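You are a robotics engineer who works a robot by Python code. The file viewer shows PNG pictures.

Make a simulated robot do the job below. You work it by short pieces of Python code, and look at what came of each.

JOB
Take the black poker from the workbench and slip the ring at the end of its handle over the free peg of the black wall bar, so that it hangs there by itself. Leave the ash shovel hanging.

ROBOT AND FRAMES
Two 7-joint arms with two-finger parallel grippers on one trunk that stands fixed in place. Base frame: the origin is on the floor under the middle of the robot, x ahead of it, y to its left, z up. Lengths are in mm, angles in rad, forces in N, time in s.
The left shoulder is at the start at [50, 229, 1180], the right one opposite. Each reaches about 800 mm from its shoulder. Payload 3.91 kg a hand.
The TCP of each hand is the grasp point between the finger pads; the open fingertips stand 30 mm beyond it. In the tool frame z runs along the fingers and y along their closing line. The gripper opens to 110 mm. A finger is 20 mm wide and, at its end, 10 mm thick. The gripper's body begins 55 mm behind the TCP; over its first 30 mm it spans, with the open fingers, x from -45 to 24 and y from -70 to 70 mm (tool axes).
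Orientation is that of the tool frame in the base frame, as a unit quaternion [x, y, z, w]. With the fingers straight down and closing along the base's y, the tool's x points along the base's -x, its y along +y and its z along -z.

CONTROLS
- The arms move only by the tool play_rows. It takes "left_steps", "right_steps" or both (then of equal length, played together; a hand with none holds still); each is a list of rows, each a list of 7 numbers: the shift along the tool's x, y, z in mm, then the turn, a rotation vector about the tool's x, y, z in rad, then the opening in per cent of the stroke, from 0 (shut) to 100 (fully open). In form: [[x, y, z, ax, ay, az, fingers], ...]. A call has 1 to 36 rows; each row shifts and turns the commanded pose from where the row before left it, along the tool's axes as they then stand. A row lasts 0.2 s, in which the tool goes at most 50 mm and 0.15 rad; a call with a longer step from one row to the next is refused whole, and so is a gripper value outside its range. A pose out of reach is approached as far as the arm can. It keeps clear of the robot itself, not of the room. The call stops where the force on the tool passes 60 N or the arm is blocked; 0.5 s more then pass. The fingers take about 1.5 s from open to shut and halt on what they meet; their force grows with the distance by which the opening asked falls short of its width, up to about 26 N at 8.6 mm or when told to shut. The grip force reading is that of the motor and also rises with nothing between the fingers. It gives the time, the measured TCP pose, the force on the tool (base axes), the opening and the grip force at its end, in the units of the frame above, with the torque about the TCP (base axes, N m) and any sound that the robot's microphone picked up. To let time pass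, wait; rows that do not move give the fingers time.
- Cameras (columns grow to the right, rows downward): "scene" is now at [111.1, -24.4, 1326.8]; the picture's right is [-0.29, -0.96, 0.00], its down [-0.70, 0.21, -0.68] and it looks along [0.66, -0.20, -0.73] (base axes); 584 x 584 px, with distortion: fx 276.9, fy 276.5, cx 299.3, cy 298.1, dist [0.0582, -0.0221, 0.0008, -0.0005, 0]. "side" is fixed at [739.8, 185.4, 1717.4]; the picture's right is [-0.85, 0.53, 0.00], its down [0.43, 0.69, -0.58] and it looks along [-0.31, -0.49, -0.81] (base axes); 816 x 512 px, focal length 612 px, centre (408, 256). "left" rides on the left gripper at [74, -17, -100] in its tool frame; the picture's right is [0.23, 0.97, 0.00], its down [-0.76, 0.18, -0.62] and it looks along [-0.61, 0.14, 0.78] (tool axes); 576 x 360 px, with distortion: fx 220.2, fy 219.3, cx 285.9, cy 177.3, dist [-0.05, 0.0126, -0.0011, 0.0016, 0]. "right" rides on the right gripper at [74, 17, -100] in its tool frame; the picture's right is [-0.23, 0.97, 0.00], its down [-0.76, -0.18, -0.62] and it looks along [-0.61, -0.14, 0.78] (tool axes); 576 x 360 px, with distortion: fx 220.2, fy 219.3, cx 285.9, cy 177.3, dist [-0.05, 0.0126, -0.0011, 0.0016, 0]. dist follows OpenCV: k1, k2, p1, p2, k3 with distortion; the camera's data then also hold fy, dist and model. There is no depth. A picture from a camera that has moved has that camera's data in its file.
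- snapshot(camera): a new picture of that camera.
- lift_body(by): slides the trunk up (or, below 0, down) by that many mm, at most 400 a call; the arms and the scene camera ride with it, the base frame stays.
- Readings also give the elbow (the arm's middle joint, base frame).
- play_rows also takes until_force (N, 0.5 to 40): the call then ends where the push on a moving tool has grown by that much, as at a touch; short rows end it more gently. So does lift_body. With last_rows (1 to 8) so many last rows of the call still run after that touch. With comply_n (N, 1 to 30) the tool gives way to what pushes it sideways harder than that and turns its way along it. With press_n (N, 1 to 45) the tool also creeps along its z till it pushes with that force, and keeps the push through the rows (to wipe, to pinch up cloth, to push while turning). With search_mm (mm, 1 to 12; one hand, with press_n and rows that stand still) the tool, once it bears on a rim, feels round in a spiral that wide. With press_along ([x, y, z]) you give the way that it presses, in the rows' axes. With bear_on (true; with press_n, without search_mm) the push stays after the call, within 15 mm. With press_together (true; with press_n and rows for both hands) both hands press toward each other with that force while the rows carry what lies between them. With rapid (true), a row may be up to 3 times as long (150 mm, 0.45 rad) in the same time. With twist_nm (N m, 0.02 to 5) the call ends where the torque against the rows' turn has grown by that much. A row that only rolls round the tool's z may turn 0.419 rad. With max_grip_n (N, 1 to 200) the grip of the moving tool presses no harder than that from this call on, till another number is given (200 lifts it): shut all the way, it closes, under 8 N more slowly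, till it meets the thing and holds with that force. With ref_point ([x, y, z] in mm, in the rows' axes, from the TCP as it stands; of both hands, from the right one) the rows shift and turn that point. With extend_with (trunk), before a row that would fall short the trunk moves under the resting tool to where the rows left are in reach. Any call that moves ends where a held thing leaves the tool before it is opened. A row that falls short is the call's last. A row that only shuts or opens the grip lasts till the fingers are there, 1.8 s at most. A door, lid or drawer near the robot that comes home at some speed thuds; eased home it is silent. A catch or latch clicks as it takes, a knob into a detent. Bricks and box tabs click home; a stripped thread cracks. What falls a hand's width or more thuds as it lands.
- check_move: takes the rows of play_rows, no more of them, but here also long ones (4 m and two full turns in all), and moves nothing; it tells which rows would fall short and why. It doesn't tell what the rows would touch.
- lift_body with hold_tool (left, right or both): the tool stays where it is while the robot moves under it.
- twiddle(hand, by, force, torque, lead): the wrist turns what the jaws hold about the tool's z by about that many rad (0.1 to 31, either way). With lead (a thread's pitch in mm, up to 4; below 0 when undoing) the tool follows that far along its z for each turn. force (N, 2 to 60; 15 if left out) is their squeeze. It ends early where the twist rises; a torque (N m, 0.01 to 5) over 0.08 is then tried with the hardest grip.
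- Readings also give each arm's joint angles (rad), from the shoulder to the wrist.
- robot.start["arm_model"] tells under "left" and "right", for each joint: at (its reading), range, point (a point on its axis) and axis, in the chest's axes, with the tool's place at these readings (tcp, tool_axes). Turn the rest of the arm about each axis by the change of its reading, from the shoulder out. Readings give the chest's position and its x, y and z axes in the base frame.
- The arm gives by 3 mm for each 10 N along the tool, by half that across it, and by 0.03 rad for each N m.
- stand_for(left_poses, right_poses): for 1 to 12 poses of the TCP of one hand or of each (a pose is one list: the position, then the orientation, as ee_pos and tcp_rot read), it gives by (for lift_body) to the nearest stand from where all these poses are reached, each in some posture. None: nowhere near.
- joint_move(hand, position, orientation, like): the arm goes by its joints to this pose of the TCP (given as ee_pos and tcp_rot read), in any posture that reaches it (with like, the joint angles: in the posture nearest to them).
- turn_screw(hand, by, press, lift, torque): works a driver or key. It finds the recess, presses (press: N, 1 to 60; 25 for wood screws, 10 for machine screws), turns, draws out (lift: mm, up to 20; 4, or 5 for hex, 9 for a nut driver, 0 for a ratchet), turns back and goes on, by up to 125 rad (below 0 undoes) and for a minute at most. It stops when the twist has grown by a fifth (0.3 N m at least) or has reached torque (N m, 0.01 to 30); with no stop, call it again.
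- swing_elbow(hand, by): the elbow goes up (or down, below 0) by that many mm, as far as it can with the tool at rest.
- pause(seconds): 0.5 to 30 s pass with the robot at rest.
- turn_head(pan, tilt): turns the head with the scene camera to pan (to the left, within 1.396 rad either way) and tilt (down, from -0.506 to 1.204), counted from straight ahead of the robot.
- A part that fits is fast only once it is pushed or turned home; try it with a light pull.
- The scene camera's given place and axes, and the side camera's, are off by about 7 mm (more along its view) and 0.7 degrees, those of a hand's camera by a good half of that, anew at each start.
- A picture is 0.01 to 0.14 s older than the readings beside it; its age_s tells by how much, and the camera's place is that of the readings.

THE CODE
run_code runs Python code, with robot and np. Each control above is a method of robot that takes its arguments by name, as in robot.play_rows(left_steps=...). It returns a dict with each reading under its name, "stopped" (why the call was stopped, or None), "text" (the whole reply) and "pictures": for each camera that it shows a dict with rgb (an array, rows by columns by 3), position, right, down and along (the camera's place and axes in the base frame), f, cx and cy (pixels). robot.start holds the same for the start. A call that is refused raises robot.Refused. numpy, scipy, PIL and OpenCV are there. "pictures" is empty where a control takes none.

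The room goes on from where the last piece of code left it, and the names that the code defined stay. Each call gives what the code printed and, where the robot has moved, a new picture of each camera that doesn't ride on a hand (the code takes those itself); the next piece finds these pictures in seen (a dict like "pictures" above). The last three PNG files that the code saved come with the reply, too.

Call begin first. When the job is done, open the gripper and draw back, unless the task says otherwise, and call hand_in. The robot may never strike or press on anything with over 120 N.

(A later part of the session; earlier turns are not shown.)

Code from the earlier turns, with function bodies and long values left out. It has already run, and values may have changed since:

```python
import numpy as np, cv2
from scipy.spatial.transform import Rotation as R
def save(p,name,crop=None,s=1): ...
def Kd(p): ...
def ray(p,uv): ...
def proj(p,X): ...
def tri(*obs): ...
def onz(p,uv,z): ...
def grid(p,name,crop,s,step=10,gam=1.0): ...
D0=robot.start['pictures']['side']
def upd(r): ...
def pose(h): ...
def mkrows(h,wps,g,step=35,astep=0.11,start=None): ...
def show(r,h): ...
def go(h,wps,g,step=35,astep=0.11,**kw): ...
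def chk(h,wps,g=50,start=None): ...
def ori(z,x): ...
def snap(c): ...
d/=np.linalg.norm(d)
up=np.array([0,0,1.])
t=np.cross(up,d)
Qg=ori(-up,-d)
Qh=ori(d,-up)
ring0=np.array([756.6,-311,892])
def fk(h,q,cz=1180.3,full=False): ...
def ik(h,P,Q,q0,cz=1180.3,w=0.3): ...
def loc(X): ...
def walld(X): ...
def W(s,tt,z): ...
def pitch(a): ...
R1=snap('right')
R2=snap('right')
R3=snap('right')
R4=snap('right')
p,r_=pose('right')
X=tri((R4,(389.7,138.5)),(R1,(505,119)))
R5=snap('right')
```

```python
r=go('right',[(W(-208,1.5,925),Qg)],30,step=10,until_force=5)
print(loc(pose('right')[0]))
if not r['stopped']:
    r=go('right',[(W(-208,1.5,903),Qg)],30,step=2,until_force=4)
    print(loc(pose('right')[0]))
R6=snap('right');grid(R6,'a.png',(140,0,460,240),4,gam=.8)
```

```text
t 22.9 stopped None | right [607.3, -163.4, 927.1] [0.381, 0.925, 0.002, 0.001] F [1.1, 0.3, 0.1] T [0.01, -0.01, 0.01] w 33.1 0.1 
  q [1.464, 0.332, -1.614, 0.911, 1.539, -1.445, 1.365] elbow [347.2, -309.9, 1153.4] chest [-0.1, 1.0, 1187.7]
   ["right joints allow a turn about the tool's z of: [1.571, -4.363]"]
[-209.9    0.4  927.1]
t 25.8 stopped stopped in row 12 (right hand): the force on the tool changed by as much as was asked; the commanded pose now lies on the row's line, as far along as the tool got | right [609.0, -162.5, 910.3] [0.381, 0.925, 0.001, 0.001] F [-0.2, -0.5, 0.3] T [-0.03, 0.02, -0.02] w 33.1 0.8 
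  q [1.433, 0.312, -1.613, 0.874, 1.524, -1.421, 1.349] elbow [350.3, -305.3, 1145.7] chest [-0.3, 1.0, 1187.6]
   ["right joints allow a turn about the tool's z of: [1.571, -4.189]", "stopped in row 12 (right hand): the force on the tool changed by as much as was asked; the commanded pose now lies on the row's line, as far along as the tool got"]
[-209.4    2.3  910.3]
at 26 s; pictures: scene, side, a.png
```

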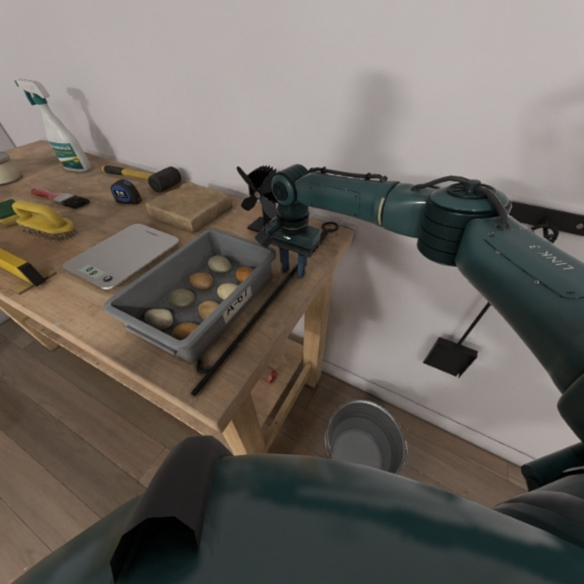

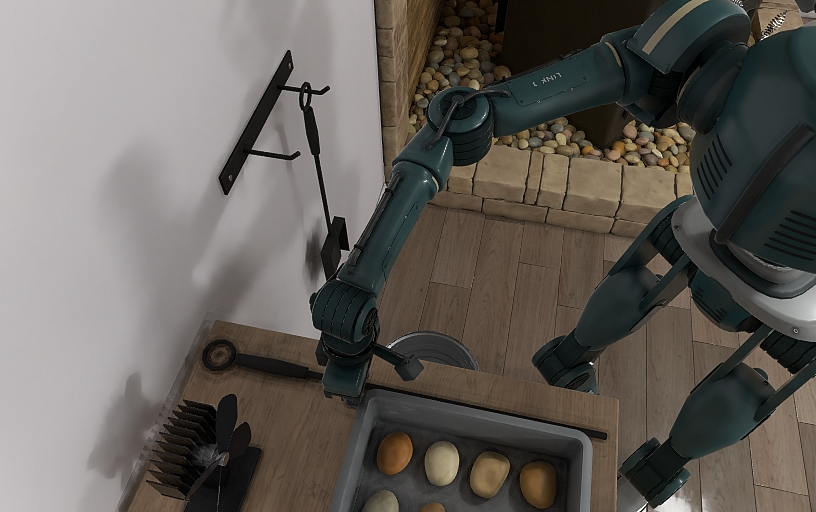

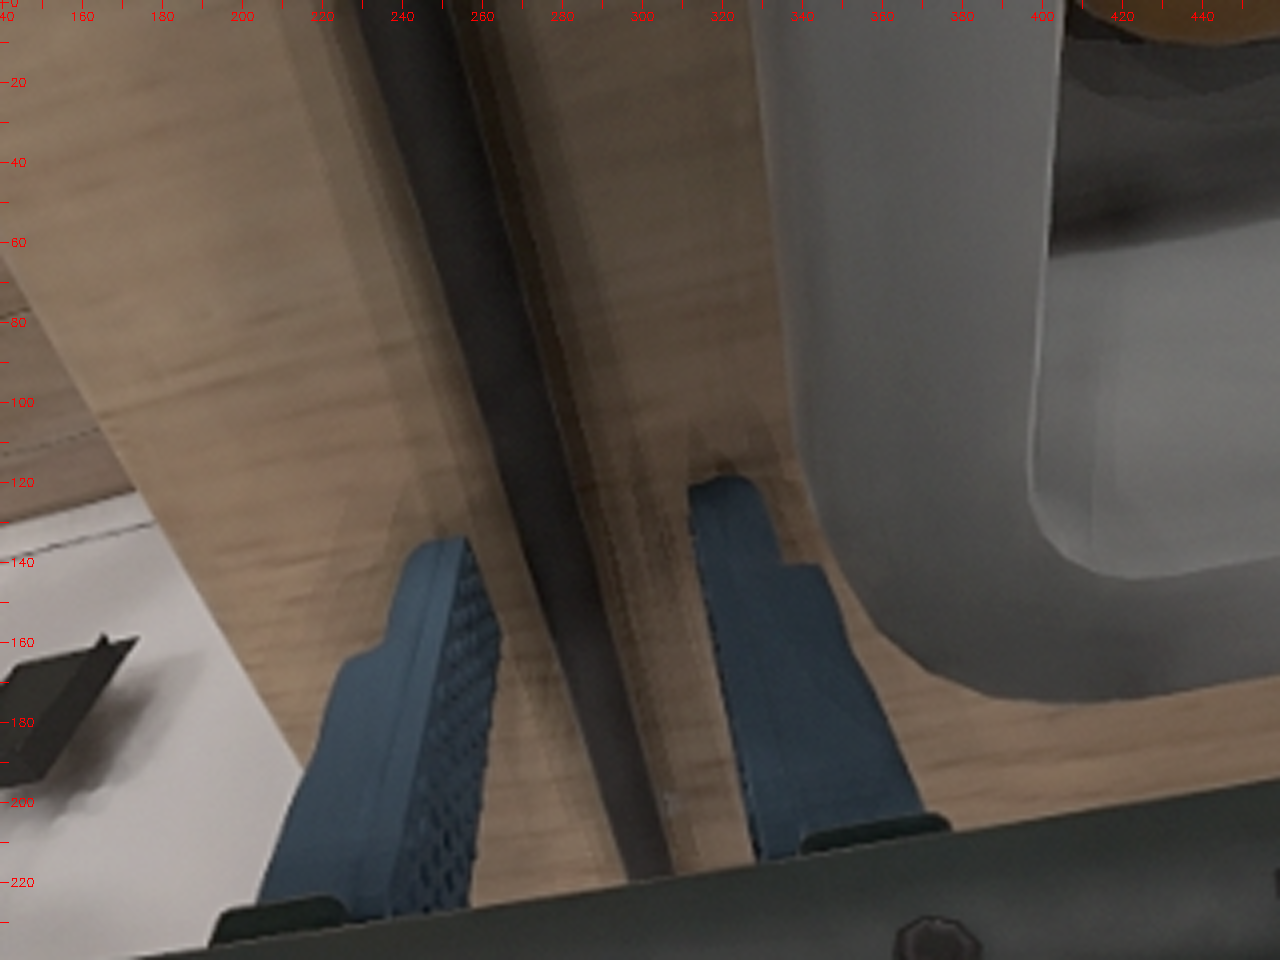

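```python
def rel(h,dv,g,step=20,**kw):
    p,r_=pose(h);return go(h,[(p+np.array(dv,float),None)],g,step=step,**kw)
def wait(h='right',s=0.6):
    r=upd(robot.pause(seconds=s));F=np.array(r[h+'_wrist_force']);T=np.array(r[h+'_torque'])
    print('pos',loc(pose(h)[0]),'F(d,t,z)',np.array([F@d,F@t,F[2]]),'T(d,t,z)',np.array([T@d,T@t,T[2]]).round(3),'w',r[h+'_grip_width'],r[h+'_grasp_force']);return r
rel('right',-1.5*t+1.5*up,30)
wait()
r=upd(robot.play_rows(right_steps=[[0,0,0,0,0,0,0],[0,0,0,0,0,0,0],[0,0,0,0,0,0,0]]));show(r,'right')
wait()
rel('right',-4*t+12*up,0,step=3)
wait()
R7=snap('right');grid(R7,'a.png',(140,0,460,240),4,gam=.8)
```

```text
t 26.3 stopped None | right [608.4, -163.4, 911.1] [0.382, 0.924, 0.001, 0.001] F [-0.2, 0.3, -0.2] T [0.0, 0.0, 0.01] w 33.1 0.0 
  q [1.436, 0.323, -1.611, 0.89, 1.524, -1.424, 1.358] elbow [348.3, -309.6, 1146.1] chest [-0.3, 0.9, 1187.6]
   ["right joints allow a turn about the tool's z of: [1.571, -4.363]"]
pos [-209.     1.2  911.1] F(d,t,z) [ 0.21 -0.36  0.2 ] T(d,t,z) [-0.02  0.04 -0.01] w 33.1 0.2
t 28.1 stopped None | right [608.4, -163.6, 911.1] [0.381, 0.925, 0.001, 0.001] F [-1.1, -0.3, 0.7] T [0.02, 0.04, 0.01] w 9.4 25.6 
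  q [1.436, 0.321, -1.611, 0.89, 1.524, -1.424, 1.356] elbow [348.3, -309.6, 1146.1] chest [-0.2, 1.0, 1187.7]
   ["right joints allow a turn about the tool's z of: [1.571, -4.363]"]
pos [-209.1    1.1  911.1] F(d,t,z) [-1.08 -2.04 -0.2 ] T(d,t,z) [-0.06  0.02  0.02] w 9.4 26.1
t 30.1 stopped None | right [605.3, -167.5, 923.8] [0.38, 0.925, 0.002, -0.002] F [-0.1, 0.7, -4.4] T [0.07, 0.01, 0.02] w 9.4 26.5 
  q [1.454, 0.351, -1.6, 0.934, 1.527, -1.449, 1.368] elbow [346.2, -318.0, 1151.2] chest [0.2, 0.9, 1187.6]
   ["right joints allow a turn about the tool's z of: [1.571, -4.363]"]
pos [-208.3   -3.8  923.7] F(d,t,z) [-0.28  0.14 -4.8 ] T(d,t,z) [-0.04  0.05  0.01] w 9.4 25.4
at 31 s; pictures: scene, side, a.png
```

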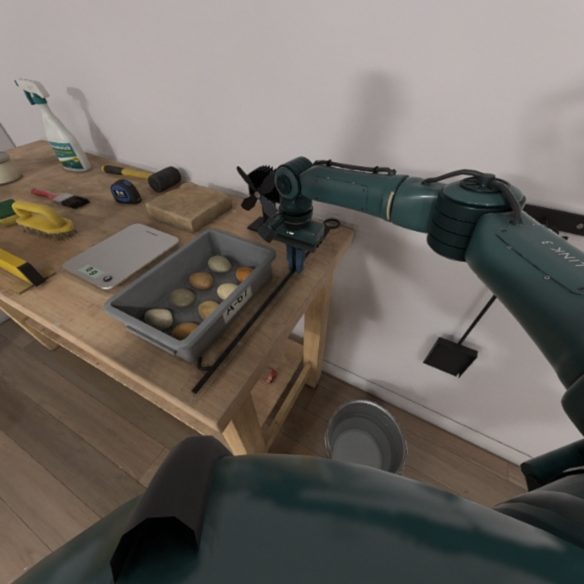

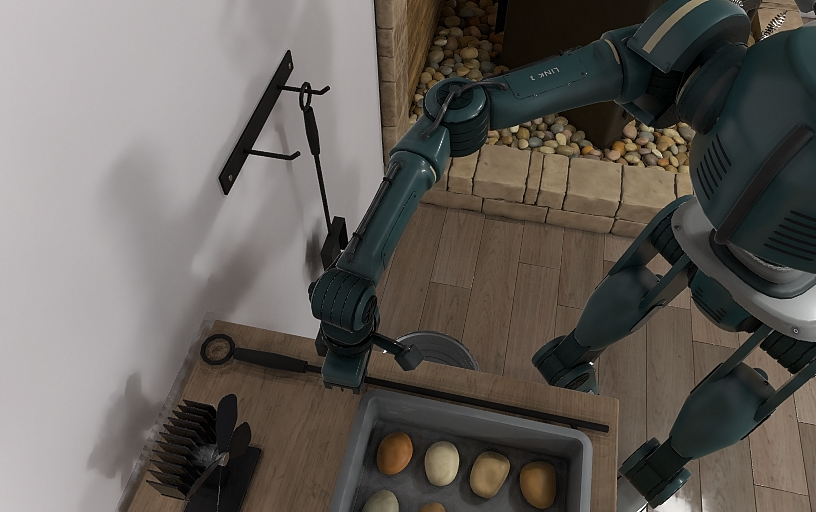

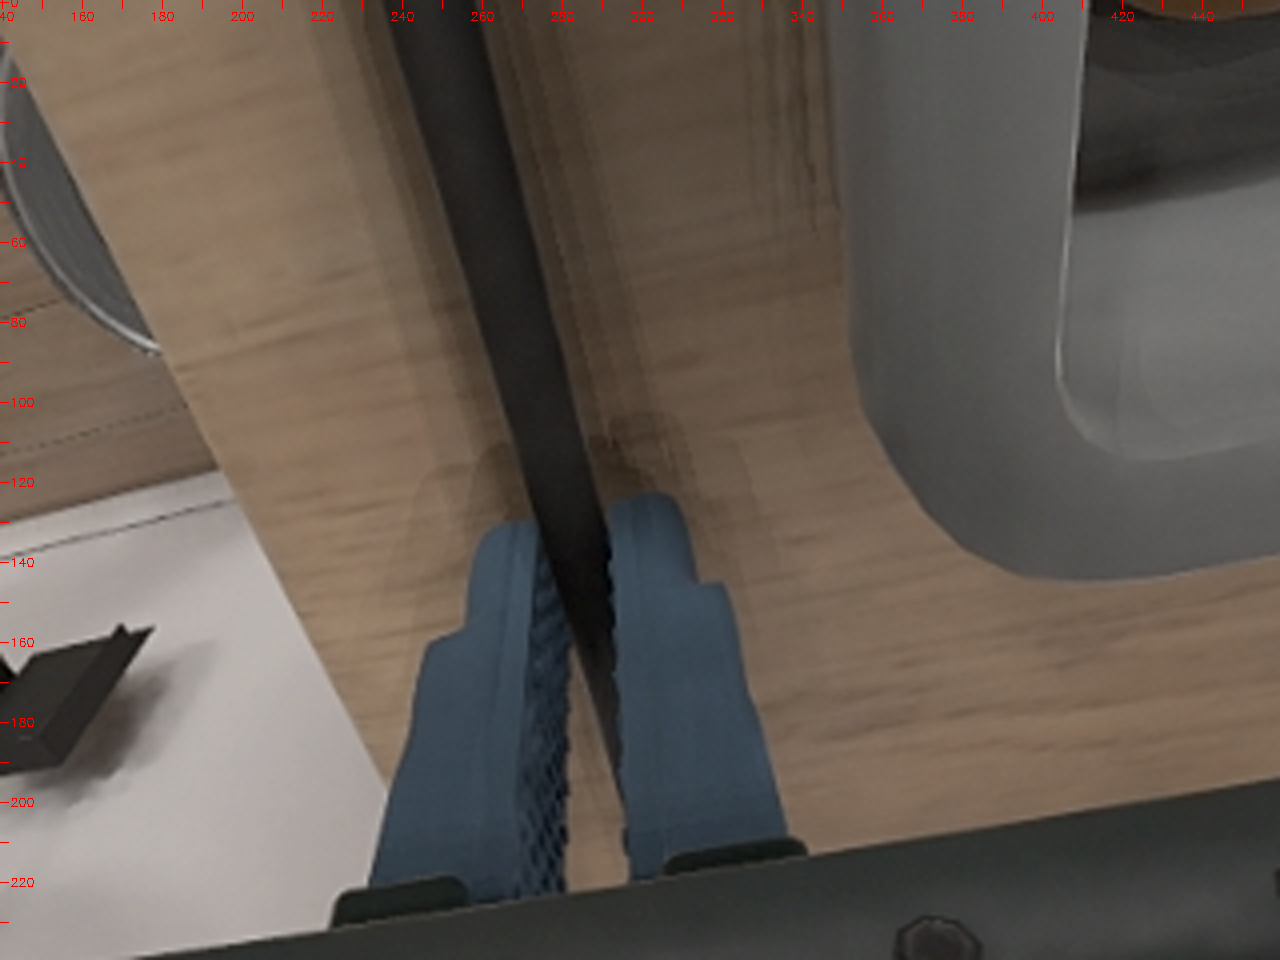

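```python
r=go('right',[(W(-210,-28,935),Qg),(W(-212,-35,1010),Qg)],0,step=10,until_force=6)
wait()
```

```text
t 35.2 stopped None | right [579.8, -186.0, 1009.4] [0.38, 0.925, -0.002, 0.001] F [0.4, -0.2, -3.7] T [0.04, 0.07, -0.01] w 9.4 26.0 
  q [1.583, 0.492, -1.552, 1.168, 1.566, -1.599, 1.457] elbow [332.6, -360.6, 1192.2] chest [0.5, 0.1, 1189.7]
   ["right joints allow a turn about the tool's z of: [1.571, -4.363]"]
pos [-213.5  -35.  1009.1] F(d,t,z) [-0.07 -0.07 -5.1 ] T(d,t,z) [-0.01  0.1   0.03] w 9.4 25.8
at 36 s; pictures: scene, side
```

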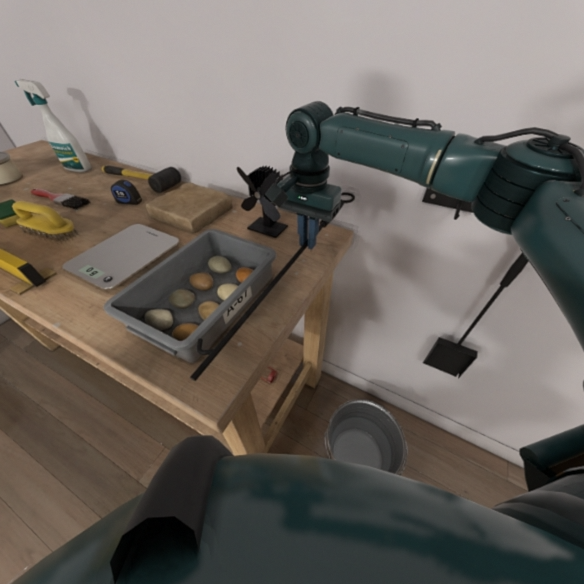

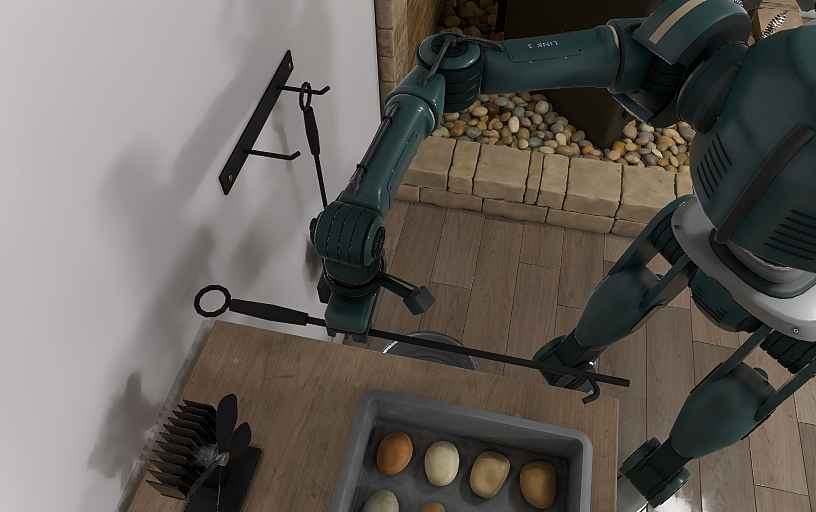

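```python
path=[(W(-213,-150,1010),Qg),(W(-205,-180,960),pitch(0.7)),(W(-185,-240,860),Qh)]
c=chk('right',path,0)
if 'every row' in c['text']:
    r=go('right',path[:2],0,step=15,astep=0.05)
    wait()
```

```text
8 every row is in reach
t 40.9 stopped None | right [485.1, -295.7, 960.2] [0.356, 0.87, -0.127, 0.316] F [0.4, -0.8, -3.9] T [0.07, 0.14, 0.01] w 9.4 26.1 
  q [1.522, 0.934, -1.772, 2.028, 0.78, -1.606, 1.944] elbow [249.0, -469.6, 1169.4] chest [0.3, -1.5, 1183.1]
   ["right joints allow a turn about the tool's z of: [2.443, -5.236]"]
pos [-204.  -179.4  960.4] F(d,t,z) [ 0.64  0.35 -5.  ] T(d,t,z) [-0.01  0.11  0.  ] w 9.4 26.4
at 42 s; pictures: scene, side
```

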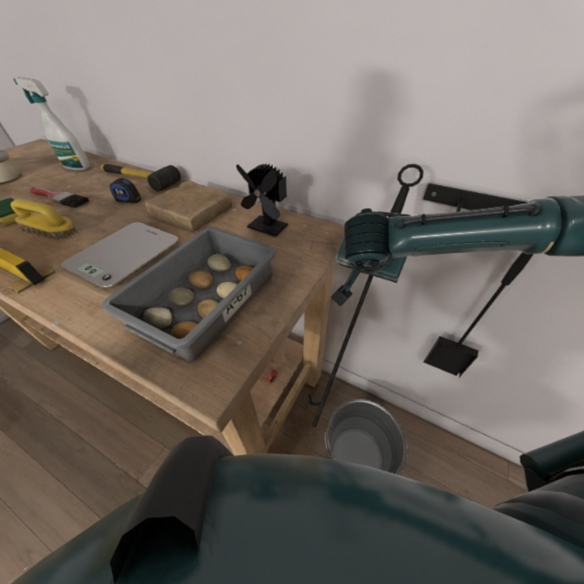

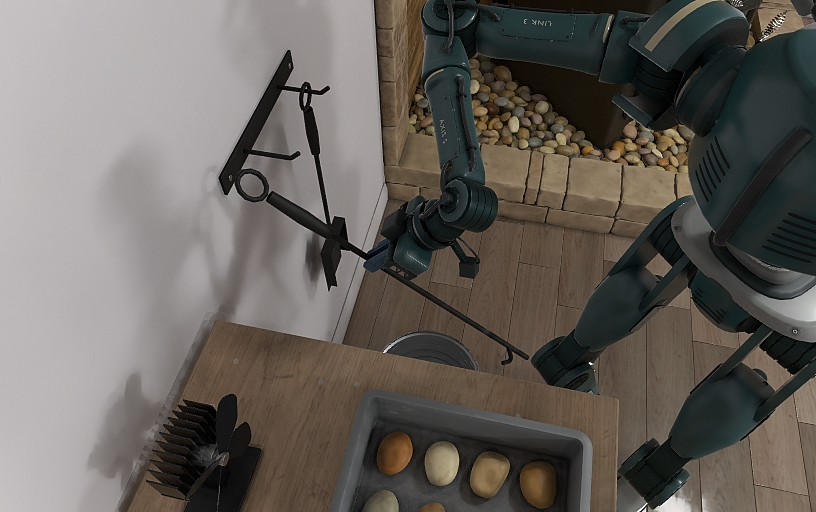

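```python
path=[(W(-185,-240,860),Qh),(W(-160,-293,820),Qh)]
c=chk('right',path,0)
if 'every row' in c['text']:
    r=go('right',path,0,step=15,astep=0.05)
    wait()
S1=snap('scene');D1=snap('side')
p,r_=pose('right');rc=p+r_.apply([-209,0,21]);print(rc,loc(rc),proj(S1,rc),proj(D1,rc))
grid(S1,'a.png',(400,160,560,320),6,gam=.7);grid(D1,'b.png',(220,100,400,240),6,gam=.7)
```

```text
4 every row is in reach
t 46.5 stopped None | right [436.4, -410.0, 819.8] [0.269, 0.657, -0.265, 0.652] F [-0.3, -0.2, -5.1] T [0.06, 0.06, 0.02] w 9.4 26.3 
  q [0.925, 0.88, -2.011, 1.662, -0.41, -1.84, 2.421] elbow [213.7, -455.3, 1045.7] chest [0.9, -0.2, 1181.1]
   ["right joints allow a turn about the tool's z of: [0.698, -5.76]"]
pos [-159.1 -295.   819.9] F(d,t,z) [-0.79 -1.34 -4.4 ] T(d,t,z) [-0.04  0.09 -0.03] w 9.4 25.8
[ 452.32 -425.69 1028.72] [-136.4 -295.2 1028.7] [[454.33 234.48]] [[354.2  165.22]]
at 47 s; pictures: scene, side, a.png, b.png
```

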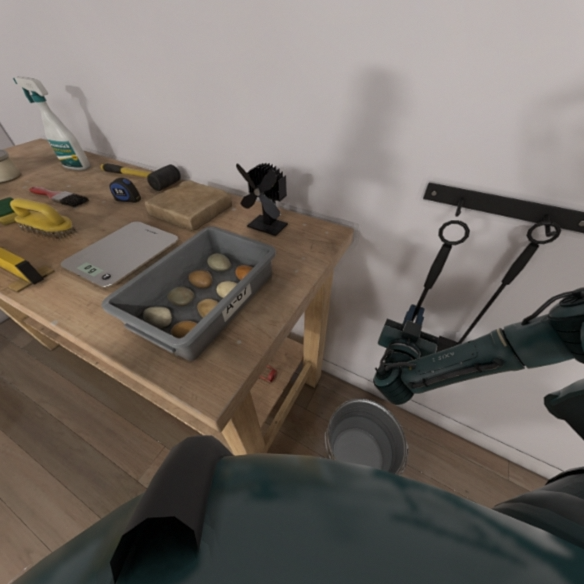

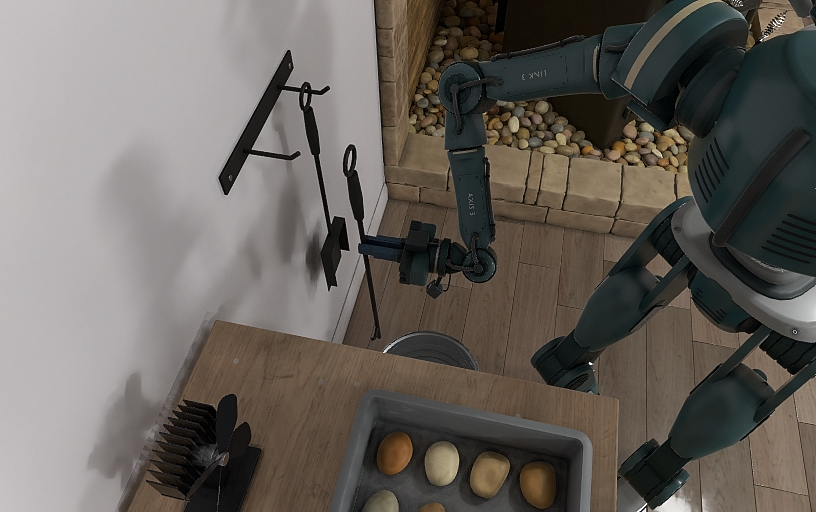

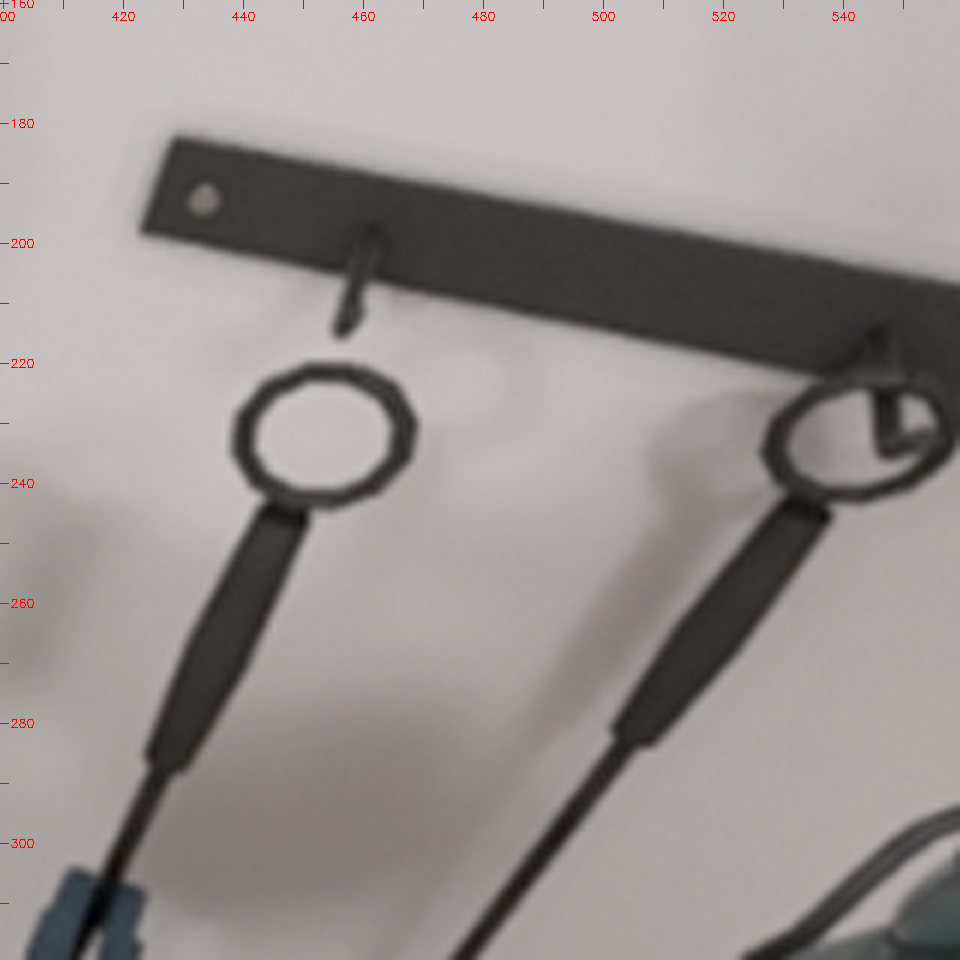

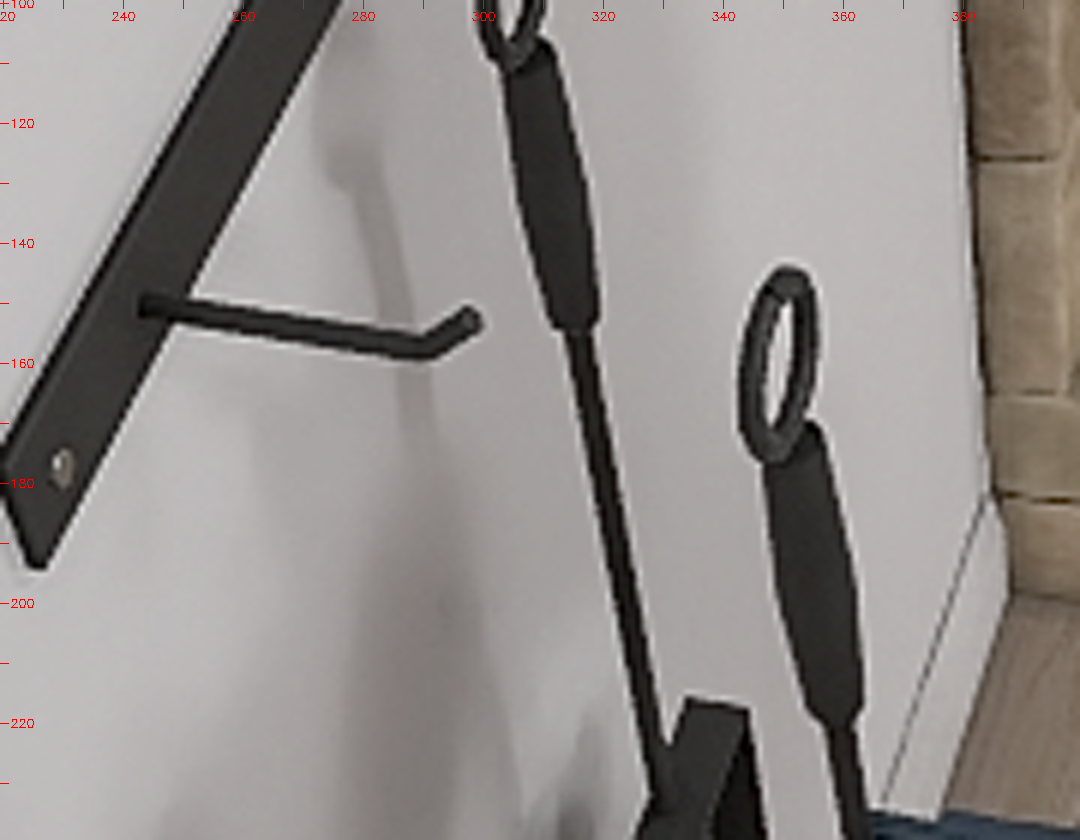

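```python
X=tri((S1,(453.5,232)),(D1,(349.3,160.3)));print('ring',X,loc(X))
print('pegtip',loc(tri((S1,(458,211)),(D1,(298,152.8)))),'bend',loc(tri((S1,(456.8,214)),(D1,(290.5,157.5)))))
print('handle end',loc(tri((S1,(427.5,286.5)),(D1,(359.3,219)))))
off=loc(X)-loc(pose('right')[0]);print('off',off)
tg=np.array([-72,-293,1028])-off
r=go('right',[(W(*tg),Qh)],0,step=8,until_force=3)
wait()
S2=snap('scene');D2=snap('side')
grid(S2,'a.png',(420,170,510,260),10,gam=.6);grid(D2,'b.png',(235,115,345,205),10,gam=.6)
```

```text
ring (array([ 457.2, -430.1, 1032.9]), [3.9, 3.9]) [-129.8 -294.9 1032.9]
pegtip [ -47.6 -292.3 1033.7] bend [ -32.5 -293.5 1019.4]
handle end [-136.8 -293.8  895.4]
off [ 29.3   0.1 213. ]
t 49.9 stopped None | right [480.3, -448.8, 813.7] [0.268, 0.653, -0.269, 0.656] F [-0.8, 1.2, -4.1] T [0.08, 0.06, -0.04] w 9.4 26.7 
  q [0.939, 0.871, -1.97, 1.473, -0.398, -1.656, 2.443] elbow [221.3, -453.1, 1050.1] chest [0.8, -0.1, 1181.1]
   ["right joints allow a turn about the tool's z of: [0.698, -5.76]"]
pos [-100.4 -292.1  813.5] F(d,t,z) [ 0.28 -0.   -5.4 ] T(d,t,z) [-0.03  0.13  0.01] w 9.4 26.4
at 50 s; pictures: scene, side, a.png, b.png
```

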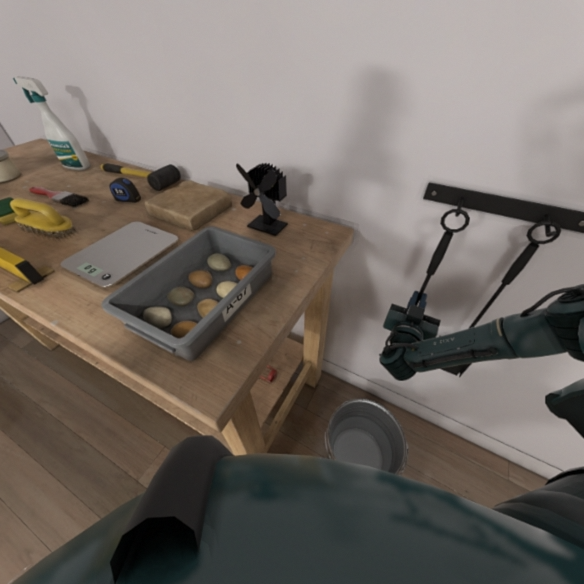

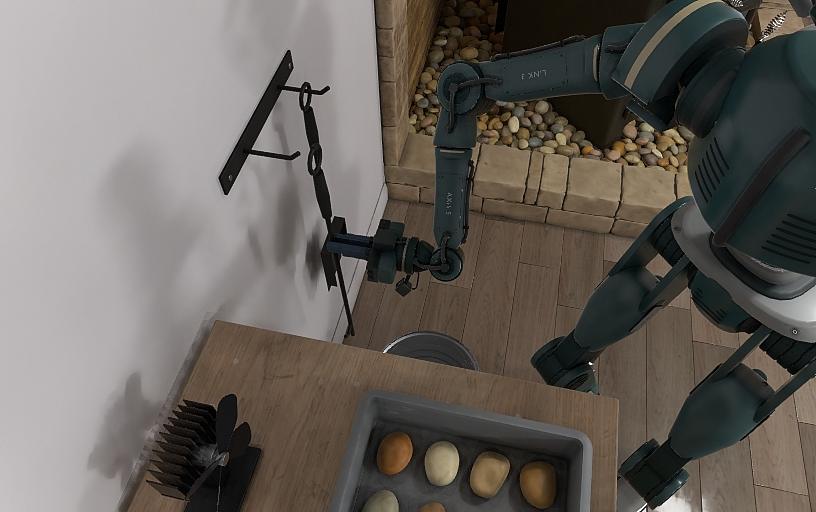

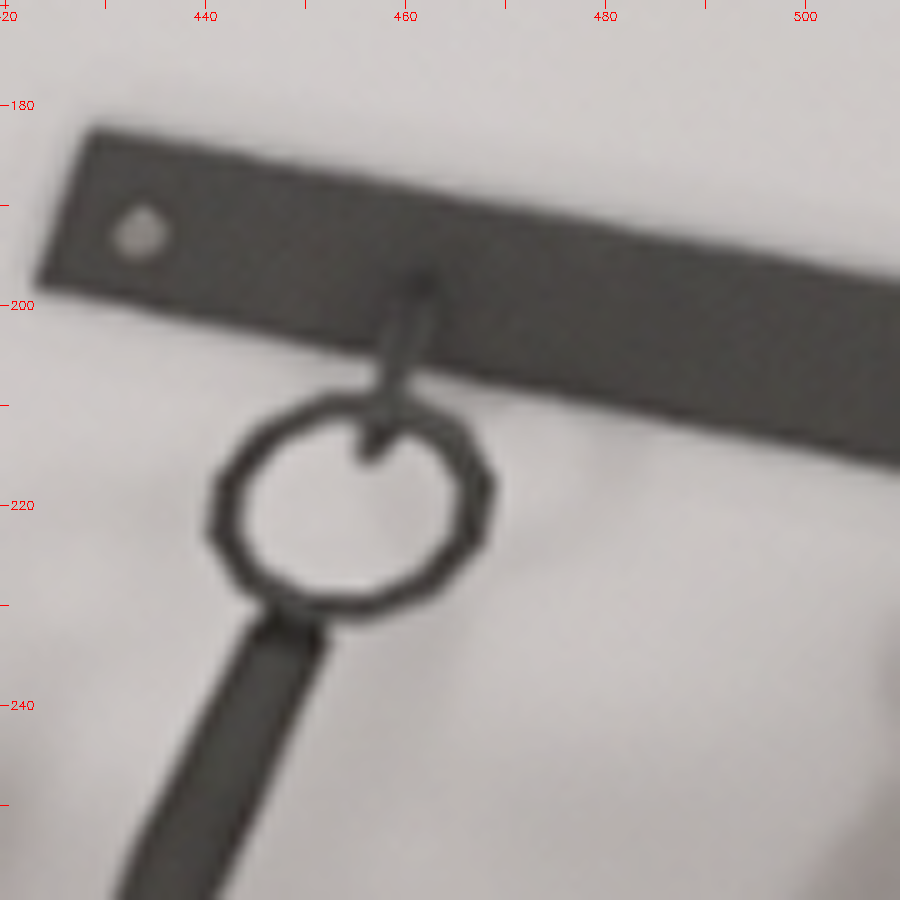

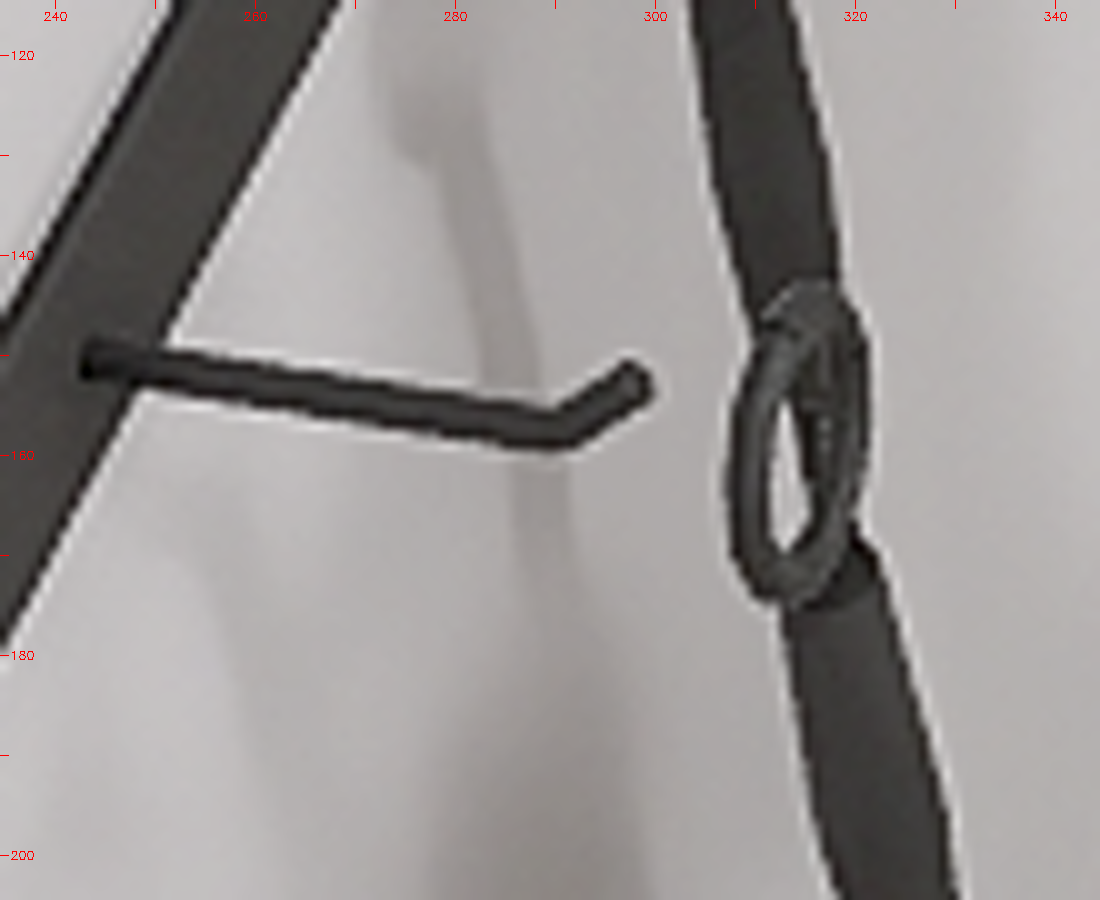

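```python
X=tri((S2,(454.5,220.2)),(D2,(314.4,159)));print('ring',X,loc(X))
def ont(p,uv,tt):
    o,v=ray(p,uv);return loc(o+v*(tt-(o-ring0)@t)/(v@t))
print('poker tip',ont(D2,(352.5,336),-292))
off=loc(X)-loc(pose('right')[0]);print('off',off)
e=loc(X)-np.array([-72,-293,1027])
if abs(e[1])<4 and abs(e[2])<4:
    r=go('right',[(W(*(np.array([-55,-293,1029])-off)),Qh),(W(*(np.array([-30,-293,1023])-off)),Qh),(W(*(np.array([-5,-293,1020])-off)),Qh)],0,step=4,until_force=2.5)
    wait()
S3=snap('scene');D3=snap('side')
grid(S3,'a.png',(420,170,510,260),10,gam=.6);grid(D3,'b.png',(235,115,345,205),10,gam=.6)
```

```text
ring (array([ 499.4, -467.4, 1026.4]), [4.1, 4.1]) [ -73.5 -291.9 1026.4]
poker tip [ -91.4 -292.   463.2]
off [ 26.9   0.2 212.9]
t 54.6 stopped None | right [527.5, -495.9, 807.5] [0.271, 0.651, -0.269, 0.656] F [0.9, -0.3, -4.7] T [0.11, 0.12, 0.01] w 9.4 26.1 
  q [0.956, 0.824, -1.951, 1.213, -0.374, -1.445, 2.496] elbow [231.5, -445.3, 1045.4] chest [1.0, -0.2, 1181.0]
   ["right joints allow a turn about the tool's z of: [0.524, -5.76]"]
pos [ -33.9 -292.6  807.4] F(d,t,z) [-0.15 -0.56 -5.  ] T(d,t,z) [-0.03  0.1   0.  ] w 9.4 25.9
at 55 s; pictures: scene, side, a.png, b.png
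```

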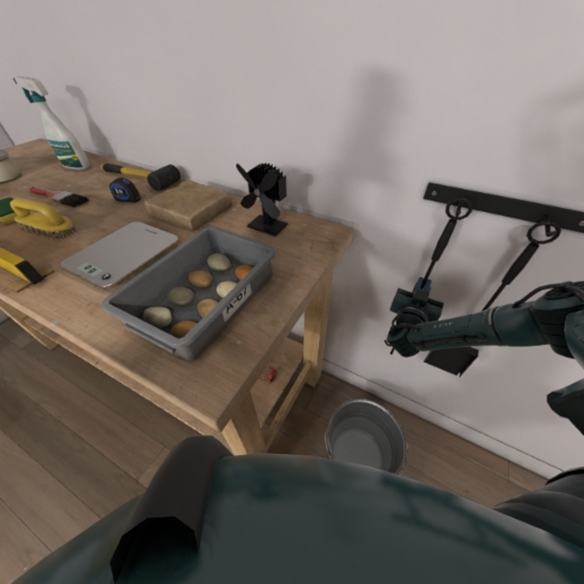

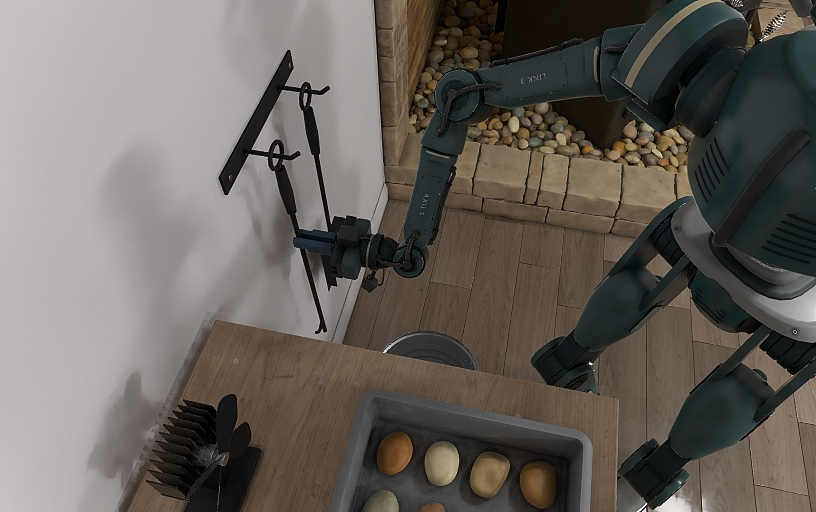

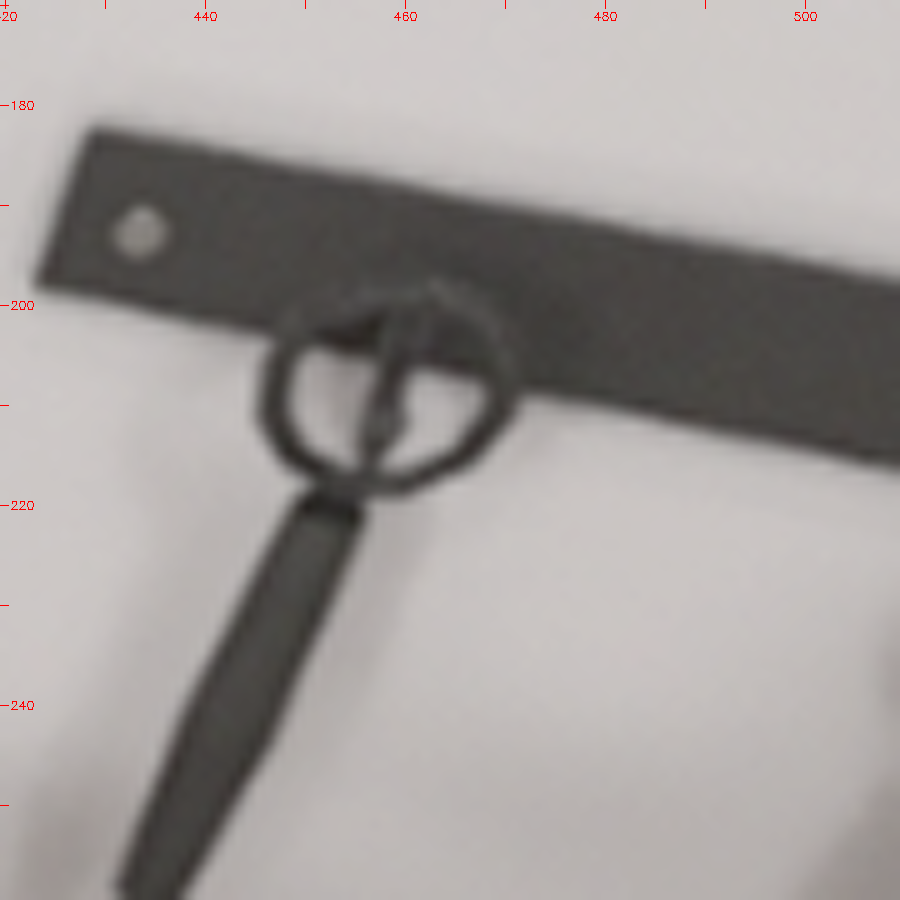

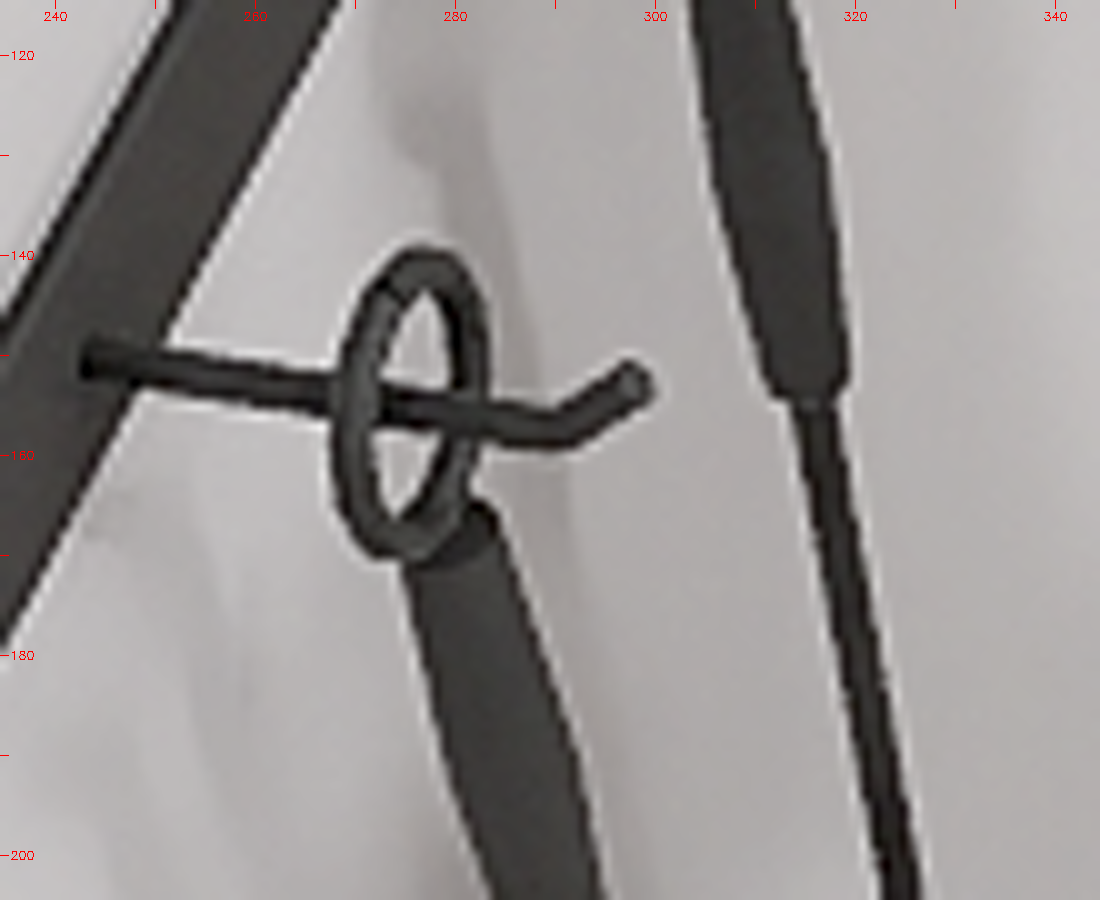

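```python
p,r_=pose('right');a=0.03
Qv=R.from_rotvec(-t*a)*r_
r=go('right',[(p+d*(213*a+2)-up*4,Qv)],0,step=3,astep=0.01,until_force=2.5)
wait()
r=rel('right',-up*16,0,step=1,until_force=3.5)
wait()
S4=snap('scene');D4=snap('side')
grid(S4,'a.png',(420,170,510,260),10,gam=.6);grid(D4,'b.png',(235,115,345,205),10,gam=.6)
```

```text
t 56.4 stopped None | right [532.9, -503.0, 804.4] [0.265, 0.642, -0.275, 0.665] F [0.0, -0.1, -4.7] T [0.05, 0.07, 0.03] w 9.4 26.0 
  q [0.941, 0.794, -1.95, 1.136, -0.389, -1.429, 2.517] elbow [230.9, -436.8, 1039.5] chest [0.9, -0.2, 1181.0]
   ["right joints allow a turn about the tool's z of: [0.524, -5.76]"]
pos [ -24.1 -293.9  804.1] F(d,t,z) [ 0.93  0.77 -4.5 ] T(d,t,z) [0.02 0.12 0.02] w 9.4 25.4
t 60.6 stopped stopped in row 15 (right hand): the force on the tool changed by as much as was asked; the commanded pose now lies on the row's line, as far along as the tool got | right [534.4, -504.4, 792.9] [0.264, 0.642, -0.274, 0.666] F [-0.2, -0.1, -1.9] T [0.07, -0.02, -0.03] w 9.4 25.4 
  q [0.934, 0.757, -1.981, 1.07, -0.372, -1.412, 2.557] elbow [236.9, -429.6, 1031.3] chest [0.6, -0.4, 1179.5]
   ["right joints allow a turn about the tool's z of: [0.524, -5.76]", "stopped in row 15 (right hand): the force on the tool changed by as much as was asked; the commanded pose now lies on the row's line, as far along as the tool got"]
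pos [ -22.5 -293.7  792.9] F(d,t,z) [-1.2   0.36 -3.  ] T(d,t,z) [ 0.    0.07 -0.02] w 9.4 25.8
at 61 s; pictures: scene, side, a.png, b.png
```

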